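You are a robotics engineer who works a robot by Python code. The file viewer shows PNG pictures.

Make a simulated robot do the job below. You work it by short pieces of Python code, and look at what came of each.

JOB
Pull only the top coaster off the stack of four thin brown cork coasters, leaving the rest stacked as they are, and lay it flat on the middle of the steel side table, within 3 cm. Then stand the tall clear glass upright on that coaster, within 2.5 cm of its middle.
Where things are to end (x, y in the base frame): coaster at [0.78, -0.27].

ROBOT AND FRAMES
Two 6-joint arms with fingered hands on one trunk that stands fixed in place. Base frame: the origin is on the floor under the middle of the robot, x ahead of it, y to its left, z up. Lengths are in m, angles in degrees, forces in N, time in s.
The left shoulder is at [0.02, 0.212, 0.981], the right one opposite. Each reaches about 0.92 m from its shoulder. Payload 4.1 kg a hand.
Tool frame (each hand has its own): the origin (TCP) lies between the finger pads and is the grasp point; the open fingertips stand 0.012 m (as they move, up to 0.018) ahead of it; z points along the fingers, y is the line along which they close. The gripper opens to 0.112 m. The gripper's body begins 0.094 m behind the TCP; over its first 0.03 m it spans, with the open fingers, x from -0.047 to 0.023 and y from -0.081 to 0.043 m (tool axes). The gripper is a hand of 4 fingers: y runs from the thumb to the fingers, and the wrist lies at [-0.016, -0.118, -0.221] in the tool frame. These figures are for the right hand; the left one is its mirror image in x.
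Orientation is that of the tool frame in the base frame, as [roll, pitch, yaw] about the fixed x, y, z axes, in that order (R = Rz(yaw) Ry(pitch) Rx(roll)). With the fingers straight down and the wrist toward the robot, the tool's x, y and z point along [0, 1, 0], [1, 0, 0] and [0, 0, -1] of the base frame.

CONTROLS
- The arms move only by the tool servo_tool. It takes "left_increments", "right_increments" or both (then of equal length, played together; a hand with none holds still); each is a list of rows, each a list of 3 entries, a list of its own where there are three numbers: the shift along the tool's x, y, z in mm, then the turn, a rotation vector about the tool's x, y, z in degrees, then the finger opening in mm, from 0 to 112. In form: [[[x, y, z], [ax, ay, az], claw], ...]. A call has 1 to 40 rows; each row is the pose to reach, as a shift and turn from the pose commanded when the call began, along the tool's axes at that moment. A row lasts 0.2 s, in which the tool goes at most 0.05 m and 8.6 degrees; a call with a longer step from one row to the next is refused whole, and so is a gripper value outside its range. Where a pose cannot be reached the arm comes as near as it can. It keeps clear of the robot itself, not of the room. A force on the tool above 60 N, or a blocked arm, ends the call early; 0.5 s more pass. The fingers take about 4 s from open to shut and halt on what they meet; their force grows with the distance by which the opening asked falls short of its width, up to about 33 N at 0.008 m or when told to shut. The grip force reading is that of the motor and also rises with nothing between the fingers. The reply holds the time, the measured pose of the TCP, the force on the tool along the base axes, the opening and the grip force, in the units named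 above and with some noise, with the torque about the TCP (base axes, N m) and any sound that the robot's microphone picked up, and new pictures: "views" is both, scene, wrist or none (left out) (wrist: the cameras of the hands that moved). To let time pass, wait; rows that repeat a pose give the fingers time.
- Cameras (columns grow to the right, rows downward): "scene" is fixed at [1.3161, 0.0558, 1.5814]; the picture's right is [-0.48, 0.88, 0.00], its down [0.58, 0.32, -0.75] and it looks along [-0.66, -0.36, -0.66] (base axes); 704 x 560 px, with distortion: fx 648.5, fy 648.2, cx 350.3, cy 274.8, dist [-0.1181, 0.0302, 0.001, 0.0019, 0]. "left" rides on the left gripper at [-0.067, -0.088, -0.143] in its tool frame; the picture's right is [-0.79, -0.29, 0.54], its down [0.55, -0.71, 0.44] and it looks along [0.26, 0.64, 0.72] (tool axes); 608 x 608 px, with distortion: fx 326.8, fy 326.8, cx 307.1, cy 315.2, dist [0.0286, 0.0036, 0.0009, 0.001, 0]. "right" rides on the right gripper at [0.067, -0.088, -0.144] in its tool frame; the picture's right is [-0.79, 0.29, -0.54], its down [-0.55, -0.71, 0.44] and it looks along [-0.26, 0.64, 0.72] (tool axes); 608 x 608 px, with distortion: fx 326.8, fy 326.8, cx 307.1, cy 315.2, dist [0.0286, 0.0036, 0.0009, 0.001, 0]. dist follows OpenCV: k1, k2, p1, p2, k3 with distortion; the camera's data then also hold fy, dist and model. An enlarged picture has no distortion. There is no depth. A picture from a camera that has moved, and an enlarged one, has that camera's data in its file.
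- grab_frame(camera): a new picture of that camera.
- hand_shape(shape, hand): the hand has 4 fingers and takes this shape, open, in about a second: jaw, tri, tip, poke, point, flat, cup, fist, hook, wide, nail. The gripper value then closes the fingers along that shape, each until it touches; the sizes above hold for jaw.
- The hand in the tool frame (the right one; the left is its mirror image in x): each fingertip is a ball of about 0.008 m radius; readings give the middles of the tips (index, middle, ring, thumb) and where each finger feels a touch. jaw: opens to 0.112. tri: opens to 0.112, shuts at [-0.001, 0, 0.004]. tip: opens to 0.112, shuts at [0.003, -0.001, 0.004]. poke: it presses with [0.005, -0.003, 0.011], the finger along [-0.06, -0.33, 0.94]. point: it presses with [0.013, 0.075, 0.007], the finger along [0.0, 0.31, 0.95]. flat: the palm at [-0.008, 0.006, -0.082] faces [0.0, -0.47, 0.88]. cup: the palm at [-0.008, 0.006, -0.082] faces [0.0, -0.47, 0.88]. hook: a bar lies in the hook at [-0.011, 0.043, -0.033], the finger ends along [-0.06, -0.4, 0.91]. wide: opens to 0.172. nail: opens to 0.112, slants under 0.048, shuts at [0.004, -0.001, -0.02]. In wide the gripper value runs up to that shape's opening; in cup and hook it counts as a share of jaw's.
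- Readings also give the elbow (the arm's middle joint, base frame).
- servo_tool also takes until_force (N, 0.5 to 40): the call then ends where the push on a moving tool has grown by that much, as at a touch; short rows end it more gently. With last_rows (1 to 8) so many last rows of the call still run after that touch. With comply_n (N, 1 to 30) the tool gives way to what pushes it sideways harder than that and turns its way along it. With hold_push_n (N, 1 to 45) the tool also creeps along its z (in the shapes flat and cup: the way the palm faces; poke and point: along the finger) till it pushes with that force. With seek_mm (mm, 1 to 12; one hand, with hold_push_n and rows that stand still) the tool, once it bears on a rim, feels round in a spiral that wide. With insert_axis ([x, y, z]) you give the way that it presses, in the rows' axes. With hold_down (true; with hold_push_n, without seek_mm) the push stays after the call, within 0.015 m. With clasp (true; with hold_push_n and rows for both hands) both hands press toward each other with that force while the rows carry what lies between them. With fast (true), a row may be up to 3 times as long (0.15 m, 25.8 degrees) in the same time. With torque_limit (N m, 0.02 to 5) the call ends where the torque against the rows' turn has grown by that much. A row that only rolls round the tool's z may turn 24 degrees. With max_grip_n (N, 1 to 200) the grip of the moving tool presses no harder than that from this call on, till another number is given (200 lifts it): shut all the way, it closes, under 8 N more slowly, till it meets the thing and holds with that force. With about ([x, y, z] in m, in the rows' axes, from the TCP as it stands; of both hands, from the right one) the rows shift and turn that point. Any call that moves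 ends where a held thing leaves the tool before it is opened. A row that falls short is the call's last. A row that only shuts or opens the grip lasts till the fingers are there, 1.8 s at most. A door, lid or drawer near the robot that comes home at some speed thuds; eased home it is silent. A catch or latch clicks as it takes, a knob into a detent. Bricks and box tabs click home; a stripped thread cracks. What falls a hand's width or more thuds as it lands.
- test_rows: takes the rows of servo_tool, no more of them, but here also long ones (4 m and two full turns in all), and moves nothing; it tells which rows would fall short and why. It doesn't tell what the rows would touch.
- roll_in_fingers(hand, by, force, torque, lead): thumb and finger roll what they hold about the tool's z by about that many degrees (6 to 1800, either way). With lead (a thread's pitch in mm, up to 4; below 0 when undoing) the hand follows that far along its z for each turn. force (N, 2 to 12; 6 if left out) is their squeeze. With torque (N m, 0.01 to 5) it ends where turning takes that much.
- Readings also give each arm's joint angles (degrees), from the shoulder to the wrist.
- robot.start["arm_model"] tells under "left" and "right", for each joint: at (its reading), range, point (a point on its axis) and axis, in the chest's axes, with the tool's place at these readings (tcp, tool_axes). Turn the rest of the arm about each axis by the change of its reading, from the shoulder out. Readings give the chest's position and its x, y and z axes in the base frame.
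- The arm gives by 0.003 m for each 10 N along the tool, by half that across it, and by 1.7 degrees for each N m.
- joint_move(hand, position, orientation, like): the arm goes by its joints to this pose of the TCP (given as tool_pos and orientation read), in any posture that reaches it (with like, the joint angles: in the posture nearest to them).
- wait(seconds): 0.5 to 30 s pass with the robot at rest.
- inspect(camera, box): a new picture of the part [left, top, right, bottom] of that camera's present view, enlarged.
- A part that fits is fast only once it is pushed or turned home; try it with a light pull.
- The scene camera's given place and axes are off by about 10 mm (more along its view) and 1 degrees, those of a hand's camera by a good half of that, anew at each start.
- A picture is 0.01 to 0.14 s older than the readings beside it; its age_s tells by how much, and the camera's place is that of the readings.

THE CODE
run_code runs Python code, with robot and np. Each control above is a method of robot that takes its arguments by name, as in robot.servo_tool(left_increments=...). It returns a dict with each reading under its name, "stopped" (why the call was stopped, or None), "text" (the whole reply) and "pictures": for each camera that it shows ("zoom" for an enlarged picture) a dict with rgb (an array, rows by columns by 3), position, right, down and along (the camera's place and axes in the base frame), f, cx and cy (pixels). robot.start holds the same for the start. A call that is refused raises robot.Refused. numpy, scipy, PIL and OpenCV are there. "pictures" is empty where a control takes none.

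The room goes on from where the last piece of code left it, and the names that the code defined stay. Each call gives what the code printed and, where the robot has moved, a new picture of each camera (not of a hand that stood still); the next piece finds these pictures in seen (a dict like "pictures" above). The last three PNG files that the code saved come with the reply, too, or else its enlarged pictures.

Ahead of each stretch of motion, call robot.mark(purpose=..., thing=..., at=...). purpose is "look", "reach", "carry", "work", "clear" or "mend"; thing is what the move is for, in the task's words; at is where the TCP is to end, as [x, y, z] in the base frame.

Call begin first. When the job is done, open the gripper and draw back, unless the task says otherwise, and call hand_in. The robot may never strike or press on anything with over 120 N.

Request:
begin()

```text
The code runs in /workdir/runs/start0.
clock: 0.0
left_tool_pos: [0.4652, -0.0098, 1.1523]
left_orientation: [179.9, -0.1, 67.0]
left_ft_force: [0.1, 0.1, -0.2]
left_torque: [-0.01, -0.02, -0.04]
left_opening: 0.1117
left_gripper_force: 0.1
left_shape: jaw
left_fingertips: [[-0.0124, 0.0635, 0.0044], [0.0109, 0.0647, 0.0041], [0.0347, 0.0637, 0.0005], [0.0007, -0.0643, 0.0017]]
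left_joint angles: [-46.7, 18.7, 0.0, 90.8, -33.3, 53.2, 33.8]
left_elbow: [0.1272, 0.2244, 1.3384]
right_tool_pos: [0.4365, -0.4975, 1.0902]
right_orientation: [-180.0, 0.0, 67.0]
right_ft_force: [0.6, -0.1, 0.6]
right_torque: [-0.01, -0.03, 0.01]
right_opening: 0.1118
right_gripper_force: 0.0
right_shape: jaw
right_fingertips: [[0.012, 0.0626, 0.0043], [-0.0111, 0.064, 0.0041], [-0.0333, 0.0641, -0.0001], [0.0001, -0.0642, 0.0019]]
right_joint angles: [13.2, -0.5, 0.0, 99.3, -32.3, 41.7, 20.2]
right_elbow: [0.0522, -0.3459, 1.3277]
chest position: [-0.0005, -0.0003, 0.9806]
chest axes: [[1.0, 0.0, 0.0], [0.0, 1.0, 0.0], [0.0, 0.0, 1.0]]
at 0 s; pictures: scene, right, left
```

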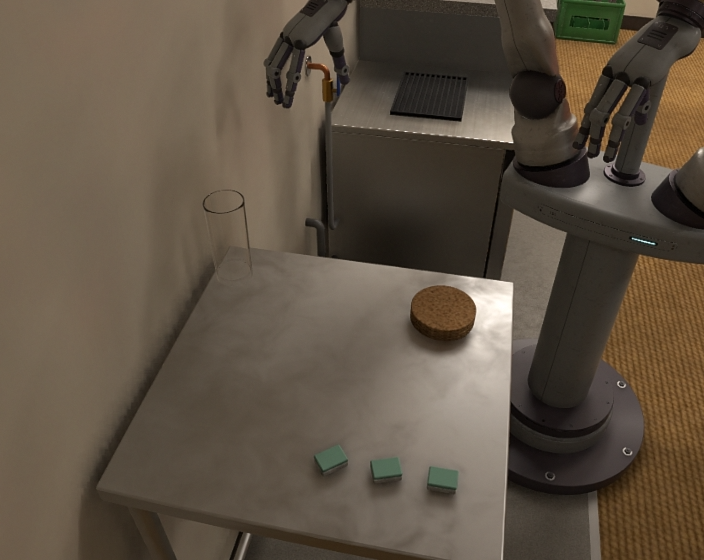

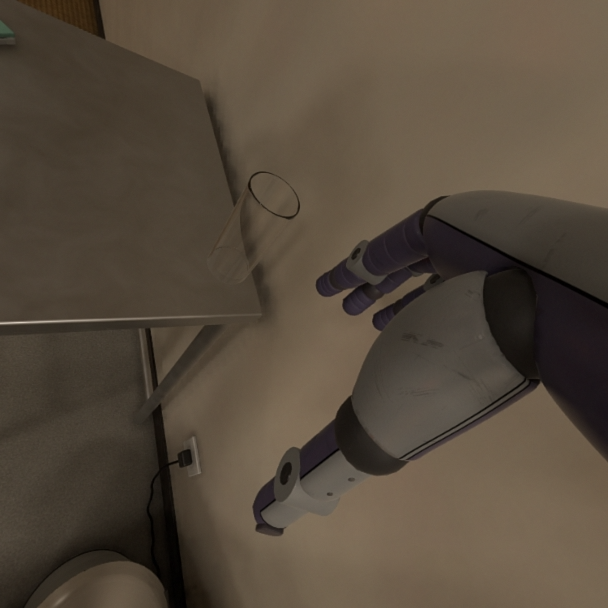

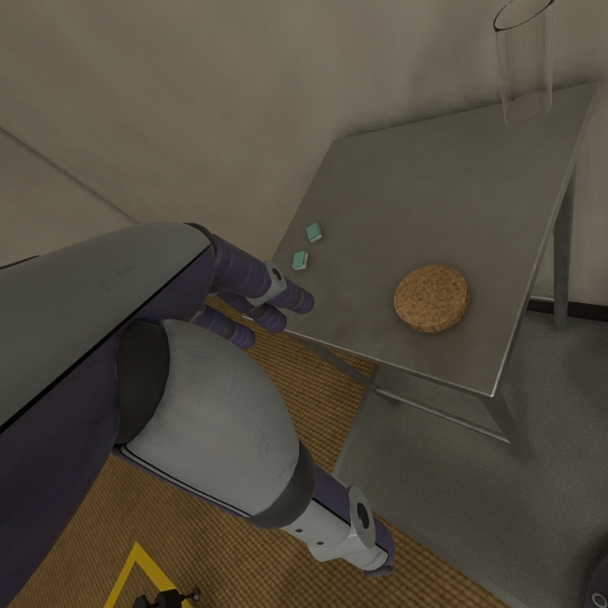

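```python
import pprint, cv2
from PIL import Image
S=robot.start
print(S.keys())
for k,p in S['pictures'].items():
    print(k,{a:b for a,b in p.items() if a!='rgb'})
pprint.pprint(S['arm_model'])
z1=robot.inspect(camera='scene',box=[395,265,495,355])
z2=robot.inspect(camera='left',box=[380,245,485,350])
z3=robot.inspect(camera='scene',box=[170,175,290,295])
for z in (z1,z2,z3):
    print(z['text'], {a:b for a,b in z['pictures']['zoom'].items() if a!='rgb'})
```

```text
dict_keys(['stopped', 'text', 'clock', 'left_tool_pos', 'left_orientation', 'left_ft_force', 'left_torque', 'left_opening', 'left_gripper_force', 'left_shape', 'left_fingertips', 'left_joint angles', 'left_elbow', 'right_tool_pos', 'right_orientation', 'right_ft_force', 'right_torque', 'right_opening', 'right_gripper_force', 'right_shape', 'right_fingertips', 'right_joint angles', 'right_elbow', 'chest position', 'chest axes', 'pictures', 'arm_model'])
scene {'position': array([1.3161, 0.0558, 1.5814]), 'right': array([-0.4839,  0.8751,  0.    ]), 'down': array([ 0.5766,  0.3188, -0.7523]), 'along': array([-0.6583, -0.364 , -0.6588]), 'f': 648.5, 'cx': 350.3, 'cy': 274.8, 'fy': 648.2, 'dist': array([-0.1181,  0.0302,  0.001 ,  0.0019,  0.    ]), 'model': 'radial', 'age_s': 0.031}
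right {'position': array([ 0.3819, -0.3995,  1.2346]), 'right': array([-0.0463, -0.8408,  0.5393]), 'down': array([-0.8695, -0.2318, -0.4362]), 'along': array([ 0.4917, -0.4891, -0.7204]), 'f': 326.8, 'cx': 307.1, 'cy': 315.2, 'fy': 326.8, 'dist': array([0.0286, 0.0036, 0.0009, 0.001 , 0.    ]), 'model': 'radial', 'age_s': 0.033}
left {'position': array([ 0.3569, -0.0371,  1.2957]), 'right': array([-0.5743, -0.6163, -0.5389]), 'down': array([-0.4374,  0.7874, -0.4344]), 'along': array([ 0.692 , -0.0138, -0.7217]), 'f': 326.8, 'cx': 307.1, 'cy': 315.2, 'fy': 326.8, 'dist': array([0.0286, 0.0036, 0.0009, 0.001 , 0.    ]), 'model': 'radial', 'age_s': 0.036}
{'left': {'at': [-46.69, 18.71, 0.0, 90.79, -33.29, 53.16, 33.84],
          'axis': [[0.0, 0.3429, 0.9394],
                   [0.7276, 0.6444, -0.2352],
                   [0.0, 0.0, 0.0],
                   [0.7276, 0.6444, -0.2352],
                   [-0.6466, 0.7588, 0.0783],
                   [0.7339, 0.5908, 0.3352],
                   [-0.5542, 0.2354, 0.7984]],
          'point': [[0.02, 0.1566, -0.1514],
                    [0.02, 0.2119, 0.0],
                    [0.0446, 0.2237, 0.1083],
                    [0.1255, 0.2237, 0.3586],
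                    [0.1919, 0.159, 0.3868],
                    [0.3613, 0.051, 0.3928],
                    [0.4001, 0.0346, 0.3369]],
          'range': [[-129.0, 129.0],
                    [-84.0, 118.0],
                    [0.0, 0.0],
                    [2.0, 147.0],
                    [-164.0, 164.0],
                    [-115.0, 115.0],
                    [-172.0, 172.0]],
          'slides': [False, False, False, False, False, False, False],
          'tcp': [0.4637, -0.0104, 0.1715],
          'tool_axes': [[0.3909, 0.9205, -0.0001],
                        [0.9205, -0.3908, 0.0004],
                        [0.0003, -0.0003, -1.0]]},
 'right': {'at': [13.16, -0.46, 0.0, 99.28, -32.32, 41.67, 20.2],
           'axis': [[0.0, 0.3429, -0.9394],
                    [0.2277, 0.9147, 0.3339],
                    [0.0, 0.0, 0.0],
                    [0.2277, 0.9147, 0.3339],
                    [0.9622, -0.1588, -0.2211],
                    [0.1126, 0.9717, -0.2078],
                    [0.554, -0.235, -0.7986]],
           'point': [[0.02, -0.1566, -0.1514],
                     [0.02, -0.2119, 0.0],
                     [0.0191, -0.25, 0.105],
                     [0.0525, -0.3468, 0.3473],
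                     [0.1443, -0.3746, 0.3607],
                     [0.321, -0.4657, 0.3315],
                     [0.3598, -0.4821, 0.2756]],
           'range': [[-129.0, 129.0],
                     [-84.0, 118.0],
                     [0.0, 0.0],
                     [2.0, 147.0],
                     [-164.0, 164.0],
                     [-115.0, 115.0],
                     [-172.0, 172.0]],
           'slides': [False, False, False, False, False, False, False],
           'tcp': [0.4363, -0.4966, 0.1102],
           'tool_axes': [[0.3906, 0.9206, 0.0],
                         [0.9206, -0.3906, 0.0],
                         [0.0, 0.0, -1.0]]}}
6.22 times; it has an f, cx and cy of its own {'position': array([1.3161, 0.0558, 1.5814]), 'right': array([-0.4839,  0.8751,  0.    ]), 'down': array([ 0.5766,  0.3188, -0.7523]), 'along': array([-0.6583, -0.364 , -0.6588]), 'f': 4031.9, 'cx': -239.6, 'cy': 61.4, 'age_s': 0.031}
5.81 times; it has an f, cx and cy of its own {'position': array([ 0.3569, -0.0371,  1.2957]), 'right': array([-0.5743, -0.6163, -0.5389]), 'down': array([-0.4374,  0.7874, -0.4344]), 'along': array([ 0.692 , -0.0138, -0.7217]), 'f': 1897.1, 'cx': -418.3, 'cy': 406.3, 'age_s': 0.036}
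4.63 times; it has an f, cx and cy of its own {'position': array([1.3161, 0.0558, 1.5814]), 'right': array([-0.4839,  0.8751,  0.    ]), 'down': array([ 0.5766,  0.3188, -0.7523]), 'along': array([-0.6583, -0.364 , -0.6588]), 'f': 3002.4, 'cx': 915.1, 'cy': 468.7, 'age_s': 0.031}
at 0 s; pictures: 002_zoom.png, 003_zoom.png, 004_zoom.png
```

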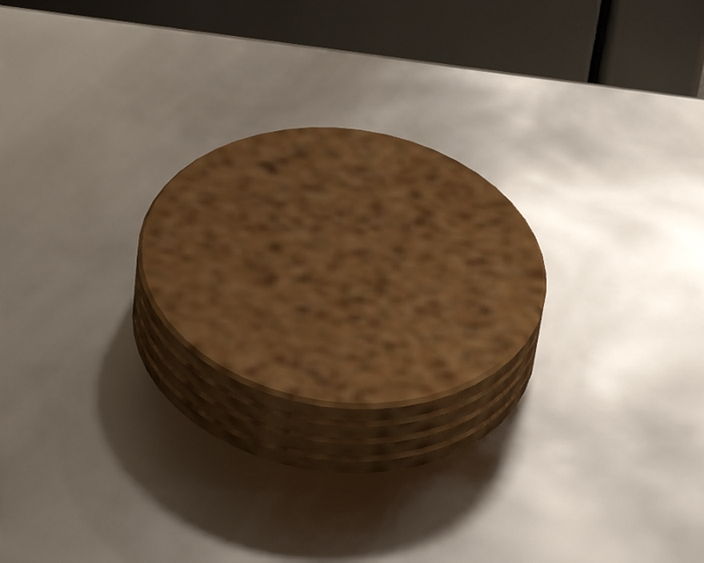

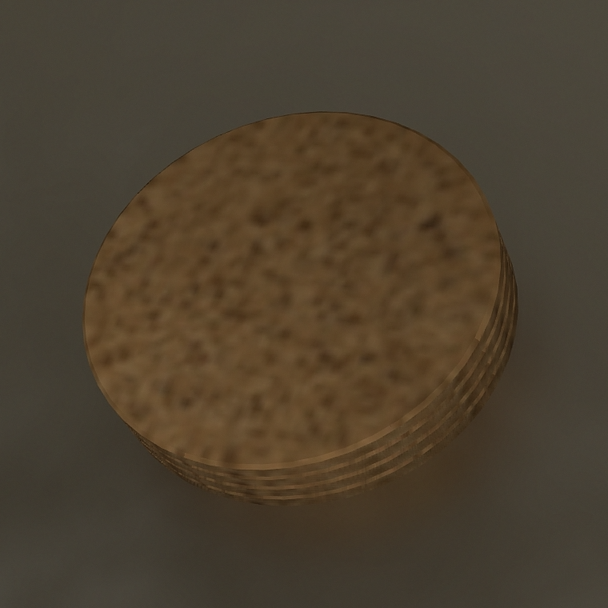

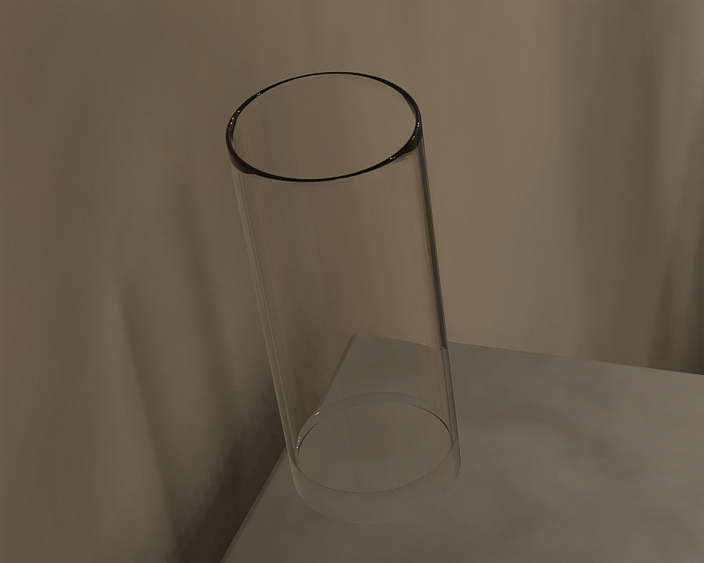

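```python
from scipy.spatial.transform import Rotation as Rot
from scipy.optimize import least_squares
np.set_printoptions(precision=4,suppress=True,linewidth=150)
def camR(p):
    R=np.array([p['right'],p['down'],p['along']]).T
    u,s,v=np.linalg.svd(R); return u@v
def K(p): return np.array([[p['f'],0,p['cx']],[0,p.get('fy',p['f']),p['cy']],[0,0,1.]])
def ray(p,uv):
    d=p.get('dist',np.zeros(5))
    n=cv2.undistortPoints(np.array(uv,float).reshape(-1,1,2),K(p),np.array(d,float)).reshape(-1,2)
    r=np.c_[n,np.ones(len(n))]@camR(p).T
    r/=np.linalg.norm(r,axis=1)[:,None]
    return r if np.ndim(uv)>1 else r[0]
def proj(p,X):
    X=np.array(X,float); Xc=(X.reshape(-1,3)-p['position'])@camR(p)
    uv,_=cv2.projectPoints(Xc,np.zeros(3),np.zeros(3),K(p),np.array(p.get('dist',np.zeros(5)),float))
    uv=uv.reshape(-1,2)
    return uv if X.ndim>1 else uv[0]
def onz(p,uv,z):
    r=ray(p,uv); t=(z-p['position'][2])/r[...,2]
    return p['position']+r*np.array(t)[...,None]
def tri(obs):
    A=np.zeros((3,3));b=np.zeros(3);L=[]
    for p,uv in obs:
        r=ray(p,uv);M=np.eye(3)-np.outer(r,r);A+=M;b+=M@p['position'];L.append((M,p['position']))
    X=np.linalg.solve(A,b)
    return X,[round(float(np.linalg.norm(M@(X-c))),4) for M,c in L]
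P=S['pictures'];sc,ri,le=P['scene'],P['right'],P['left']
Z1,Z2,Z3=[z['pictures']['zoom'] for z in (z1,z2,z3)]
print('corner glass',tri([(sc,(231,247)),(ri,(261,315)),(le,(599,82))]))
print('corner near',tri([(sc,(513,282)),(le,(493,395))]))
print('corner far',tri([(sc,(97,488)),(ri,(199,80)),(le,(334,140))]))
print('coaster dark',tri([(Z1,(268,167)),(Z2,(431,222))]))
print('coaster c',tri([(sc,(443,308)),(le,(431,295))]))
print('glass rim',tri([(sc,(223.5,201)),(ri,(274,194.5)),(le,(524,8))]))
print('green',tri([(sc,(330,457)),(le,(313.5,231))]),tri([(sc,(385.5,468)),(le,(300,259.5))]))
z4=robot.inspect(camera='right',box=[185,160,320,295])
z5=robot.inspect(camera='left',box=[465,0,605,140])
Z4,Z5=[z['pictures']['zoom'] for z in (z4,z5)]
```

```text
corner glass (array([ 0.6167, -0.5801,  0.8483]), [0.0039, 0.0066, 0.0083])
corner near (array([ 0.462 , -0.1016,  0.8456]), [0.0033, 0.0033])
corner far (array([ 1.0994, -0.4357,  0.8511]), [0.0047, 0.0081, 0.0096])
coaster dark (array([ 0.5772, -0.2039,  0.8702]), [0.0022, 0.0022])
coaster c (array([ 0.5977, -0.1757,  0.8645]), [0.0028, 0.0028])
glass rim (array([ 0.6784, -0.5215,  1.0048]), [0.0032, 0.0071, 0.0078])
green (array([ 0.9174, -0.1966,  0.8568]), [0.0019, 0.0019]) (array([ 0.8962, -0.1277,  0.8548]), [0.0026, 0.0026])
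at 0 s; pictures: 005_zoom.png, 006_zoom.png
```

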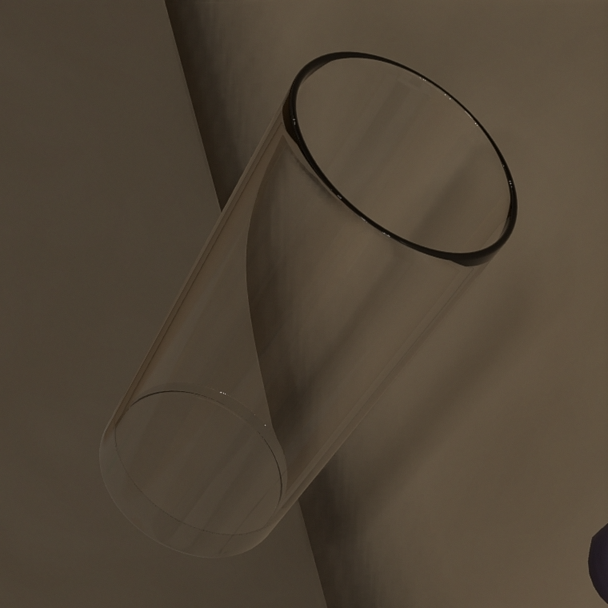

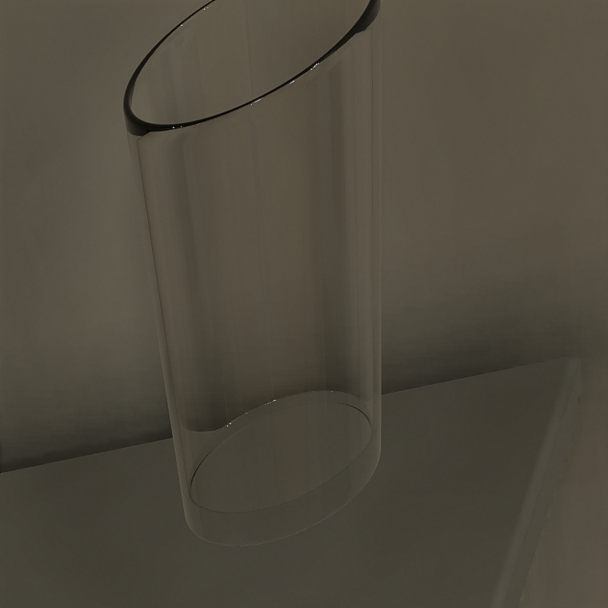

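```python
def zoom(cam,c,h=30):
    W,H=(704,560) if cam=='scene' else (608,608)
    box=[max(0,int(c[0]-h)),max(0,int(c[1]-h)),min(W,int(c[0]+h)),min(H,int(c[1]+h))]
    return robot.inspect(camera=cam,box=box)['pictures']['zoom']
def tile(items,name,half=100,cols=4,scale=2):
    # items: (label, zoompic, centre uv in zoom)
    ims=[]
    for lab,p,c in items:
        im=p['rgb']; c=np.round(c).astype(int)
        pad=cv2.copyMakeBorder(im,half*2,half*2,half*2,half*2,cv2.BORDER_CONSTANT)
        t=pad[c[1]+half:c[1]+3*half,c[0]+half:c[0]+3*half].astype(float)
        t=np.clip(t*255/max(np.percentile(t,99.5),1),0,255).astype(np.uint8)
        t=cv2.resize(t,None,fx=scale,fy=scale,interpolation=cv2.INTER_CUBIC)
        m=int(half*scale)
        cv2.drawMarker(t,(m,m),(255,0,0),cv2.MARKER_CROSS,10,1)
        cv2.putText(t,lab,(3,14),0,0.5,(0,255,0),1)
        ims.append(t)
    while len(ims)%cols: ims.append(np.zeros_like(ims[0]))
    Image.fromarray(np.vstack([np.hstack(ims[i:i+cols]) for i in range(0,len(ims),cols)])).save(name)
pts=[('A','scene',(231,247)),('A','right',(261,315)),('A','left',(599,82)),('B','scene',(513,282)),('B','left',(493,395)),('C','scene',(97,488)),('C','right',(199,80)),('C','left',(334,140))]
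items=[]
for l,c,uv in pts:
    z=zoom(c,uv,50); u=proj(z,P[c]['position']+ray(P[c],uv))
    items.append((l+c,z,np.round(u)))
tile(items,'t1.png')
```

```text
at 0 s; pictures: t1.png
```

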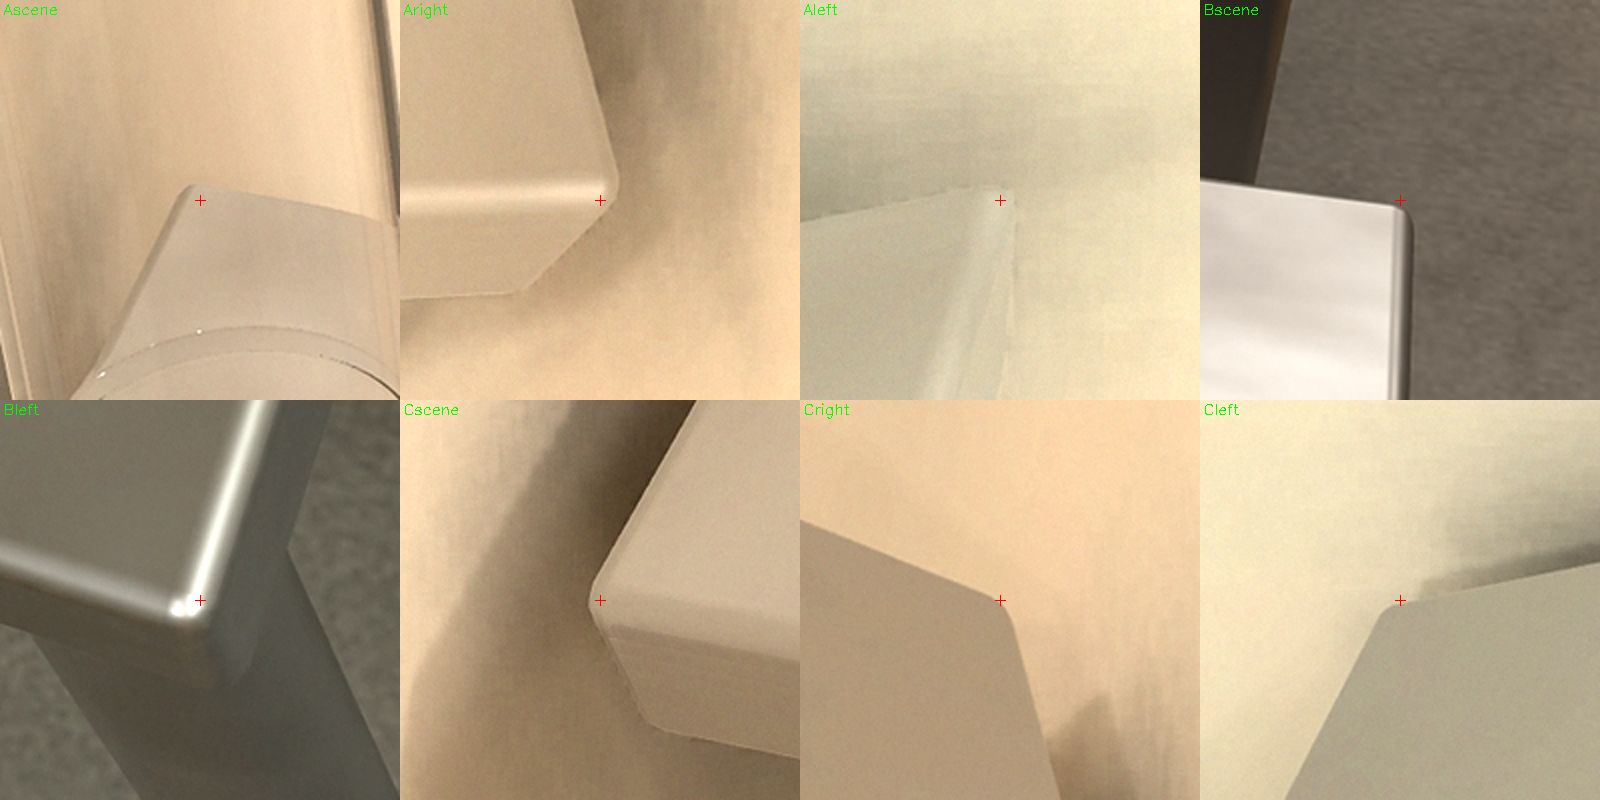

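```python
corn=[(203,210),(586,183),(975,215),(1386,233),(175,600),(628,603),(990,622),(1397,624)]
OBS=[]
for i,((l,c,uv),(lab,z,u)) in enumerate(zip(pts,items)):
    o=np.array(corn[i])-np.array([200+400*(i%4),200+400*(i//4)])
    OBS.append((l,c,z,u+o/2))
def pose(r,h):
    return np.array(r[h+'_tool_pos']),Rot.from_euler('xyz',r[h+'_orientation'],degrees=True).as_matrix()
def tipsW(r,h):
    p,R=pose(r,h); return p+np.array(r[h+'_fingertips'])@R.T
def bright(im,g=None):
    im=im.astype(float); im=255*(im/np.percentile(im,99.7)).clip(0,1)**0.7
    return im.astype(np.uint8).copy()
def drawtips(z,T):
    im=bright(z['rgb'])
    for t in T:
        u=proj(z,t); d=(t-z['position'])@z['along']
        cv2.circle(im,tuple(np.round(u).astype(int).tolist()),int(0.008*z['f']/d),(255,0,0),1)
    return im
zsr=robot.inspect(camera='scene',box=[255,25,365,115])['pictures']['zoom']
zsl=robot.inspect(camera='scene',box=[565,85,675,175])['pictures']['zoom']
zr=robot.inspect(camera='right',box=[300,240,410,350])['pictures']['zoom']
zr2=robot.inspect(camera='right',box=[225,440,335,550])['pictures']['zoom']
zl=robot.inspect(camera='left',box=[215,255,325,365])['pictures']['zoom']
zl2=robot.inspect(camera='left',box=[310,480,420,590])['pictures']['zoom']
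Image.fromarray(np.hstack([drawtips(zsr,tipsW(S,'right')),drawtips(zsl,tipsW(S,'left'))])).save('a.png')
Image.fromarray(np.hstack([drawtips(zr,tipsW(S,'right')),drawtips(zr2,tipsW(S,'right'))])).save('b.png')
Image.fromarray(np.hstack([drawtips(zl,tipsW(S,'left')),drawtips(zl2,tipsW(S,'left'))])).save('c.png')
for z,h in ((zsr,'right'),(zsl,'left'),(zr,'right'),(zr2,'right'),(zl,'left'),(zl2,'left')): print(proj(z,tipsW(S,h)).round(0).tolist())
```

```text
[[236.0, 516.0], [186.0, 487.0], [141.0, 445.0], [572.0, 370.0]]
[[57.0, 413.0], [142.0, 456.0], [241.0, 485.0], [444.0, 255.0]]
[[107.0, 325.0], [255.0, 421.0], [410.0, 503.0], [-187.0, 1517.0]]
[[521.0, -774.0], [670.0, -677.0], [826.0, -594.0], [225.0, 424.0]]
[[444.0, 219.0], [293.0, 318.0], [133.0, 416.0], [733.0, 1421.0]]
[[-80.0, -1016.0], [-232.0, -916.0], [-394.0, -817.0], [212.0, 199.0]]
at 0 s; pictures: a.png, b.png, c.png
```

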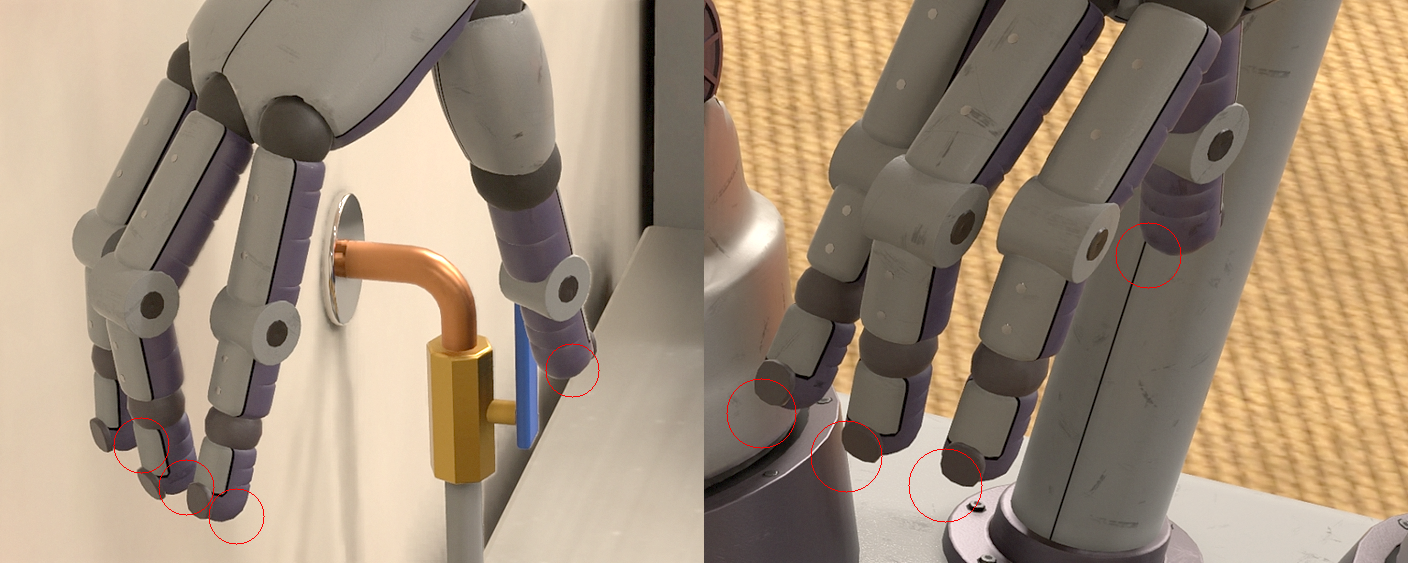

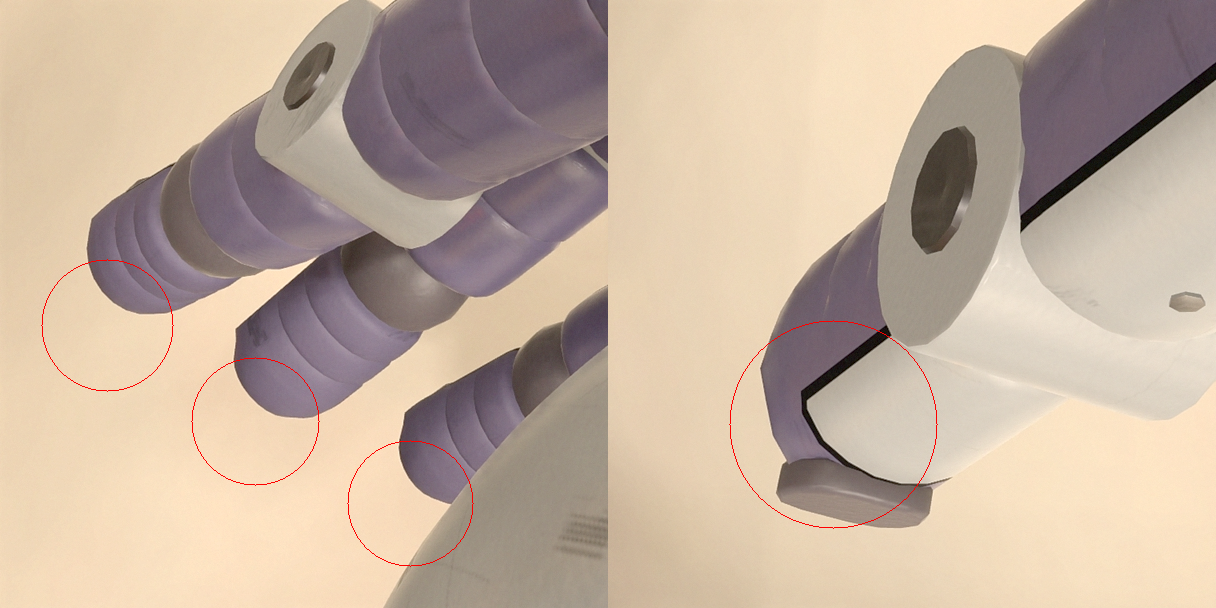

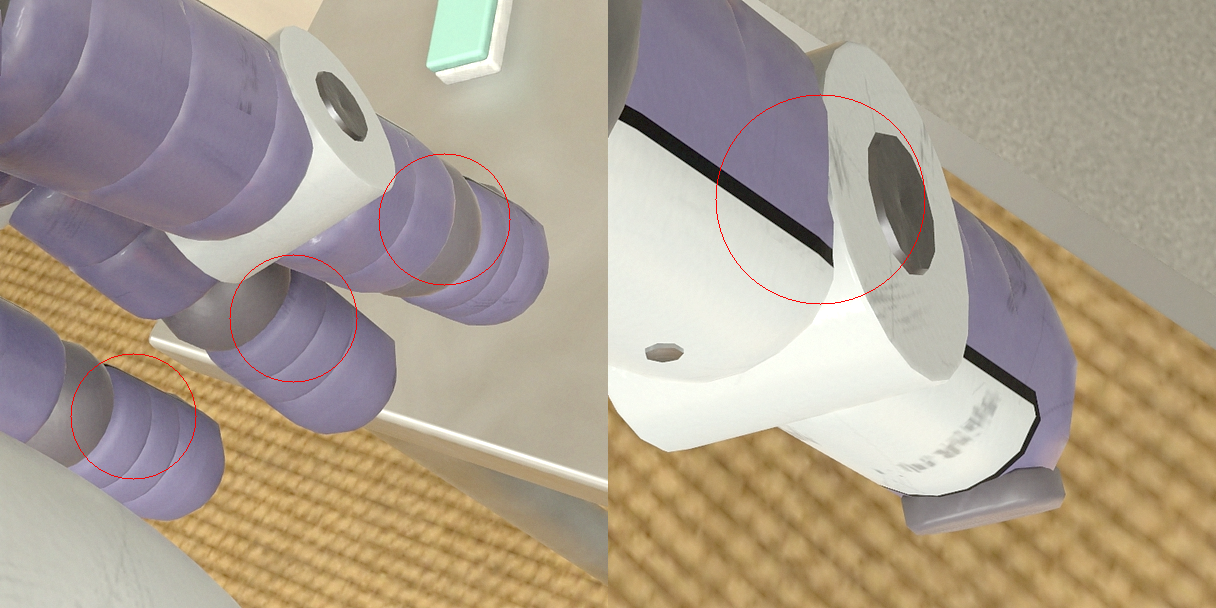

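```python
TIP=[('scene',zsr,tipsW(S,'right'),[(223,493),(171,468),(122,423),(564,351)]),
('scene',zsl,tipsW(S,'left'),[(93,372),(181,421),(281,447),(476,219)]),
('right',zr,tipsW(S,'right')[:3],[(155,247),(300,353),(463,440)]),
('right',zr2,tipsW(S,'right')[3:],[(264,380)]),
('left',zl,tipsW(S,'left')[:3],[(483,258),(333,369),(163,457)]),
('left',zl2,tipsW(S,'left')[3:],[(357,390)])]
def corr(p,d):
    q=dict(p); R=camR(p)
    q['position']=p['position']+R@d[:3]
    R2=R@Rot.from_rotvec(d[3:]).as_matrix()
    q['right'],q['down'],q['along']=R2.T
    return q
def rres(p,uv,X):
    r=ray(p,uv); v=X-p['position']; return v-r*(v@r)
Image.fromarray(np.hstack([cv2.resize(bright(Z1['rgb'])[90:510,100:580],None,fx=2,fy=2,interpolation=cv2.INTER_CUBIC),cv2.resize(bright(Z2['rgb'])[100:520,60:540],None,fx=2,fy=2,interpolation=cv2.INTER_CUBIC)])).save('a.png')
g1=robot.inspect(camera='scene',box=[300,420,420,510])['pictures']['zoom']
g2=robot.inspect(camera='left',box=[260,195,360,295])['pictures']['zoom']
g3=robot.inspect(camera='right',box=[0,0,100,100])['pictures']['zoom']
Image.fromarray(bright(g1['rgb'])).save('b.png')
Image.fromarray(np.hstack([bright(g2['rgb']),bright(g3['rgb'])])).save('c.png')
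```

```text
at 0 s; pictures: a.png, b.png, c.png
```

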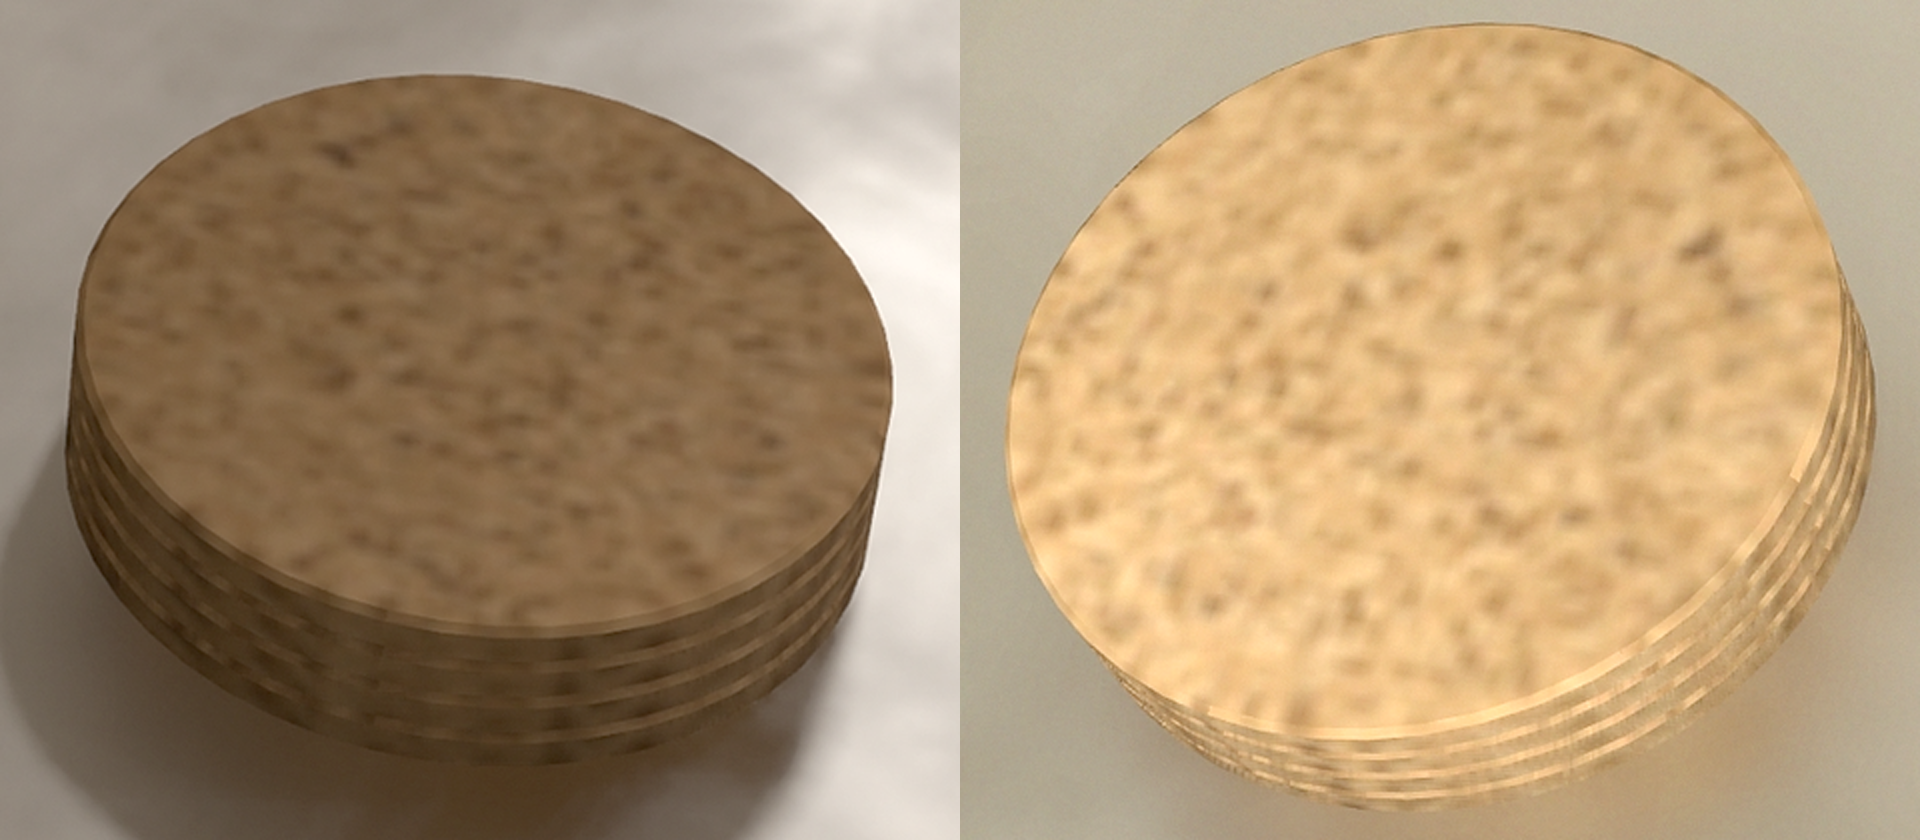

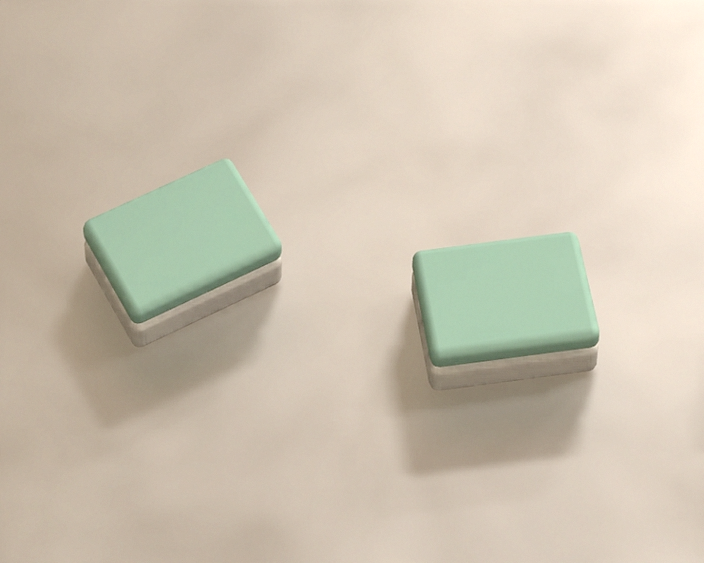

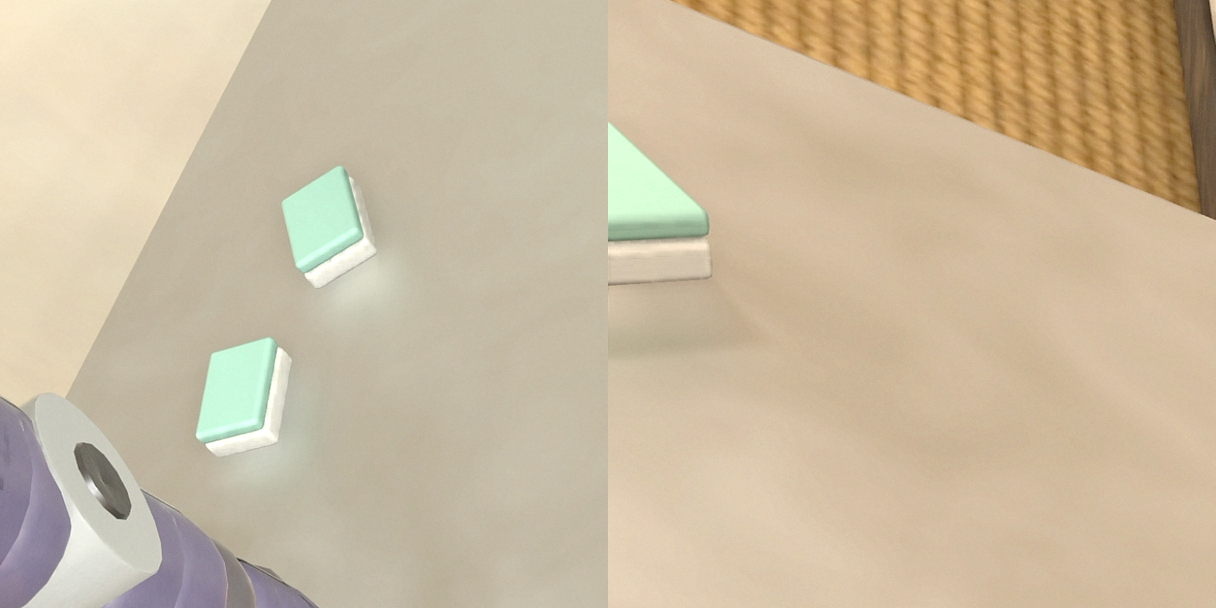

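```python
f1=lambda L:np.array(L)/2+[100,90]
f2=lambda L:(np.array(L)-[960,0])/2+[60,100]
c1=f1([(440,73),(300,96),(165,163),(100,238),(78,330),(105,430),(180,516),(300,588),(450,631),(560,637),(700,610),(810,548),(875,460),(893,380),(865,270),(780,178),(650,109),(540,81)])
c1b=f1([(530,766),(400,751),(300,718),(200,664),(120,590),(650,752),(750,712)])
c2=f2([(1490,23),(1350,43),(1220,102),(1110,193),(1035,305),(1005,440),(1030,563),(1100,654),(1200,714),(1350,740),(1500,715),(1650,646),(1760,545),(1825,420),(1840,290),(1800,168),(1720,82),(1610,35)])
c2b=f2([(1410,812),(1300,797),(1550,790),(1680,733),(1790,635),(1860,510)])
gr1=[(335,72),(280,80),(240,105),(226,140),(250,173),(305,181),(360,174),(405,153),(422,122),(400,88)]
gr2=[(350,52),(305,68),(284,110),(300,157),(340,201),(400,242),(460,263),(500,247),(518,200),(495,142),(450,95),(400,64)]
gr3=[(125,100),(140,62),(175,27),(210,0),(160,130),(220,117),(280,88),(340,47),(375,8)]
gb1=[(296,490),(330,515),(375,524),(425,511),(455,485)]
gb2=[(100,470),(115,510),(150,541),(200,557),(250,547)]
gb3=[(190,530),(235,546),(300,532),(350,502),(377,470)]
OBS2=OBS+[('D','scene',Z1,f1((338,153))),('D','left',Z2,f2((1703,243))),
('E','scene',Z1,f1((768,438))),('E','left',Z2,f2((1213,602))),
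('F','scene',g1,(182,234)),('F','left',g2,(320,215)),('G','scene',g1,(505,291)),('G','left',g2,(236,386))]
names=['A','B','C','D','E','F','G'];cams=['scene','right','left']
def circres(p,uv,c,z,r):
    X=onz(p,np.array(uv,float),z); return np.linalg.norm(X[:,:2]-c,axis=1)-r
def unpack(x):
    D={c:x[6*i:6*i+6] for i,c in enumerate(cams)}
    X={n:x[18+3*i:21+3*i] for i,n in enumerate(names)}
    return D,X,x[39:43],x[43:47],x[47],x[48]
def res(x):
    D,X,C,G,zt,rb=unpack(x);r=[]
    for c in cams:
        s=1 if c=='scene' else .6
        r+=[D[c][:3]/(np.array([.01,.01,.015])*s),D[c][3:]/(np.radians(1)*s)]
    for l,c,z,u in OBS2: r.append(rres(corr(z,D[c]),u,X[l])/(.001 if l in 'ABC' else .0005))
    for c,z,T,U in TIP:
        for t,u in zip(T,U): r.append(rres(corr(z,D[c]),u,t)/.0015)
    r.append(circres(corr(Z1,D['scene']),c1,C[:2],C[2],C[3])/.0007)
    r.append(circres(corr(Z2,D['left']),c2,C[:2],C[2],C[3])/.0007)
    r.append(circres(corr(Z1,D['scene']),c1b,C[:2],zt+.001,C[3])/.001)
    r.append(circres(corr(Z2,D['left']),c2b,C[:2],zt+.001,C[3])/.001)
    for c,z,u,ub in (('scene',Z3,gr1,gb1),('right',Z4,gr2,gb2),('left',Z5,gr3,gb3)):
        r.append(circres(corr(z,D[c]),u,G[:2],G[2],G[3])/.001)
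        r.append(circres(corr(z,D[c]),ub,G[:2],zt+.001,rb)/.0015)
    r.append(np.array([X[n][2]+.004-zt for n in 'ABC'])/.001)
    r.append([(X['B']-X['A'])@(X['C']-X['A'])/.5/.001,(X['F'][2]-X['G'][2])/.0005,(X['D'][2]-C[2]-.001)/.0005,(X['E'][2]-C[2]-.001)/.0005])
    r.append(((X['B']+X['C'])[:2]/2-[.78,-.27])/.003)
    return np.concatenate(r)
x0=np.r_[np.zeros(18),.6167,-.58,.848,.462,-.1,.846,1.1,-.436,.85,.577,-.204,.87,.6,-.14,.87,.917,-.197,.857,.896,-.128,.855,.598,-.176,.868,.05,.678,-.52,1.0,.03,.848,.03]
sol=least_squares(res,x0); D,X,C,G,zt,rb=unpack(sol.x)
sd=np.sqrt(np.diag(np.linalg.inv(sol.jac.T@sol.jac)))
print(sol.cost,len(sol.fun));
for c in cams: print(c,D[c][:3],np.degrees(D[c][3:]))
print(X,'\nC',C,'G',G,zt,rb);print(sd[39:])
```

```text
22.3299870167174 218
scene [-0.0055  0.006   0.0227] [0.301  0.2803 0.4702]
right [-0.0038  0.0062  0.0063] [-0.3758 -0.1066  0.095 ]
left [-0.0062 -0.0053  0.0122] [-0.0899  0.1845  0.6423]
{'A': array([ 0.616 , -0.5745,  0.8452]), 'B': array([ 0.4757, -0.1015,  0.8451]), 'C': array([ 1.0887, -0.4343,  0.8453]), 'D': array([ 0.5846, -0.2025,  0.8736]), 'E': array([ 0.6076, -0.1362,  0.8737]), 'F': array([ 0.9173, -0.1966,  0.863 ]), 'G': array([ 0.8969, -0.1296,  0.863 ])} 
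C [ 0.6072 -0.1731  0.8726  0.05  ] G [ 0.6775 -0.5197  0.9993  0.0323] 0.849379587154741 0.030303325150243064
[0.0009 0.0006 0.0009 0.0002 0.0009 0.001  0.0008 0.0002 0.0011 0.0006]
at 0 s; pictures: none, as the robot has not moved
```

```python
AM=S['arm_model']['right']; CH=np.array([0,0,0.981])
def fk(q,full=False):
    R=np.eye(3);t=np.zeros(3);pts_=[]
    for i in range(7):
        a=np.array(AM['axis'][i]);p=np.array(AM['point'][i])
        pts_.append(R@p+t+CH)
        if np.linalg.norm(a)<.5: continue
        Ri=Rot.from_rotvec(a/np.linalg.norm(a)*np.radians(q[i]-AM['at'][i])).as_matrix()
        t=R@(p-Ri@p)+t;R=R@Ri
    out=(R@np.array(AM['tcp'])+t+CH,R@np.array(AM['tool_axes']).T)
    return out+(np.array(pts_),) if full else out
idx=[0,1,3,4,5,6];rng=np.array(AM['range'])
def ik(p,R,q0):
    def f(x):
        q=np.zeros(7);q[idx]=x;pp,RR=fk(q)
        return np.r_[(pp-p)*1000,np.degrees(Rot.from_matrix(RR@R.T).as_rotvec())*3]
    s=least_squares(f,np.clip(np.array(q0)[idx],rng[idx,0]+.01,rng[idx,1]-.01),bounds=(rng[idx,0],rng[idx,1]))
    q=np.zeros(7);q[idx]=s.x;return q,np.linalg.norm(s.fun)
E=lambda r,p,y:Rot.from_euler('xyz',[r,p,y],degrees=True).as_matrix()
q0=np.array(S['right_joint angles'])
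for yaw in (60,70,80,90,100,110):
    print(yaw,[ (ik(np.array(p),E(180,0,yaw),q0)[0].round(0).tolist(),round(ik(np.array(p),E(180,0,yaw),q0)[1],1)) for p in ([.607,-.173,.879],[.78,-.27,.861],[.78,-.27,.89])])
w1=robot.inspect(camera='right',box=[110,310,310,608])['pictures']['zoom']
w2=robot.inspect(camera='left',box=[500,250,608,358])['pictures']['zoom']
Image.fromarray(bright(w1['rgb'])).save('a.png');Image.fromarray(bright(w2['rgb'])).save('b.png')
w3=robot.inspect(camera='right',box=[40,0,160,120])['pictures']['zoom'];Image.fromarray(bright(w3['rgb'])).save('c.png')
```

```text
60 [([-14.0, 38.0, 0.0, 110.0, -87.0, 42.0, 113.0], np.float64(0.0)), ([-5.0, 66.0, 0.0, 44.0, -54.0, 48.0, 59.0], np.float64(0.0)), ([-6.0, 67.0, 0.0, 38.0, -50.0, 53.0, 53.0], np.float64(0.0))]
70 [([-12.0, 36.0, 0.0, 112.0, -94.0, 35.0, 109.0], np.float64(0.0)), ([-4.0, 64.0, 0.0, 48.0, -49.0, 42.0, 47.0], np.float64(0.0)), ([-5.0, 64.0, 0.0, 42.0, -45.0, 47.0, 43.0], np.float64(0.0))]
80 [([-9.0, 35.0, 0.0, 113.0, -99.0, 28.0, 103.0], np.float64(0.0)), ([-3.0, 63.0, 0.0, 46.0, -40.0, 39.0, 31.0], np.float64(0.0)), ([-4.0, 63.0, 0.0, 40.0, -36.0, 44.0, 26.0], np.float64(0.0))]
90 [([-6.0, 34.0, 0.0, 113.0, -102.0, 20.0, 96.0], np.float64(0.0)), ([-2.0, 65.0, 0.0, 39.0, -27.0, 41.0, 10.0], np.float64(0.0)), ([-3.0, 65.0, 0.0, 32.0, -24.0, 47.0, 7.0], np.float64(0.0))]
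100 [([-4.0, 34.0, 0.0, 112.0, -101.0, 13.0, 84.0], np.float64(0.0)), ([-1.0, 71.0, 0.0, 22.0, -13.0, 51.0, -11.0], np.float64(0.0)), ([-1.0, 71.0, 0.0, 16.0, -13.0, 56.0, -11.0], np.float64(2.4))]
110 [([-5.0, 34.0, 0.0, 110.0, -76.0, 8.0, 52.0], np.float64(0.0)), ([1.0, 73.0, 0.0, 14.0, -5.0, 57.0, -26.0], np.float64(6.5)), ([-0.0, 71.0, 0.0, 14.0, -6.0, 58.0, -25.0], np.float64(9.3))]
at 0 s; pictures: a.png, b.png, c.png
```

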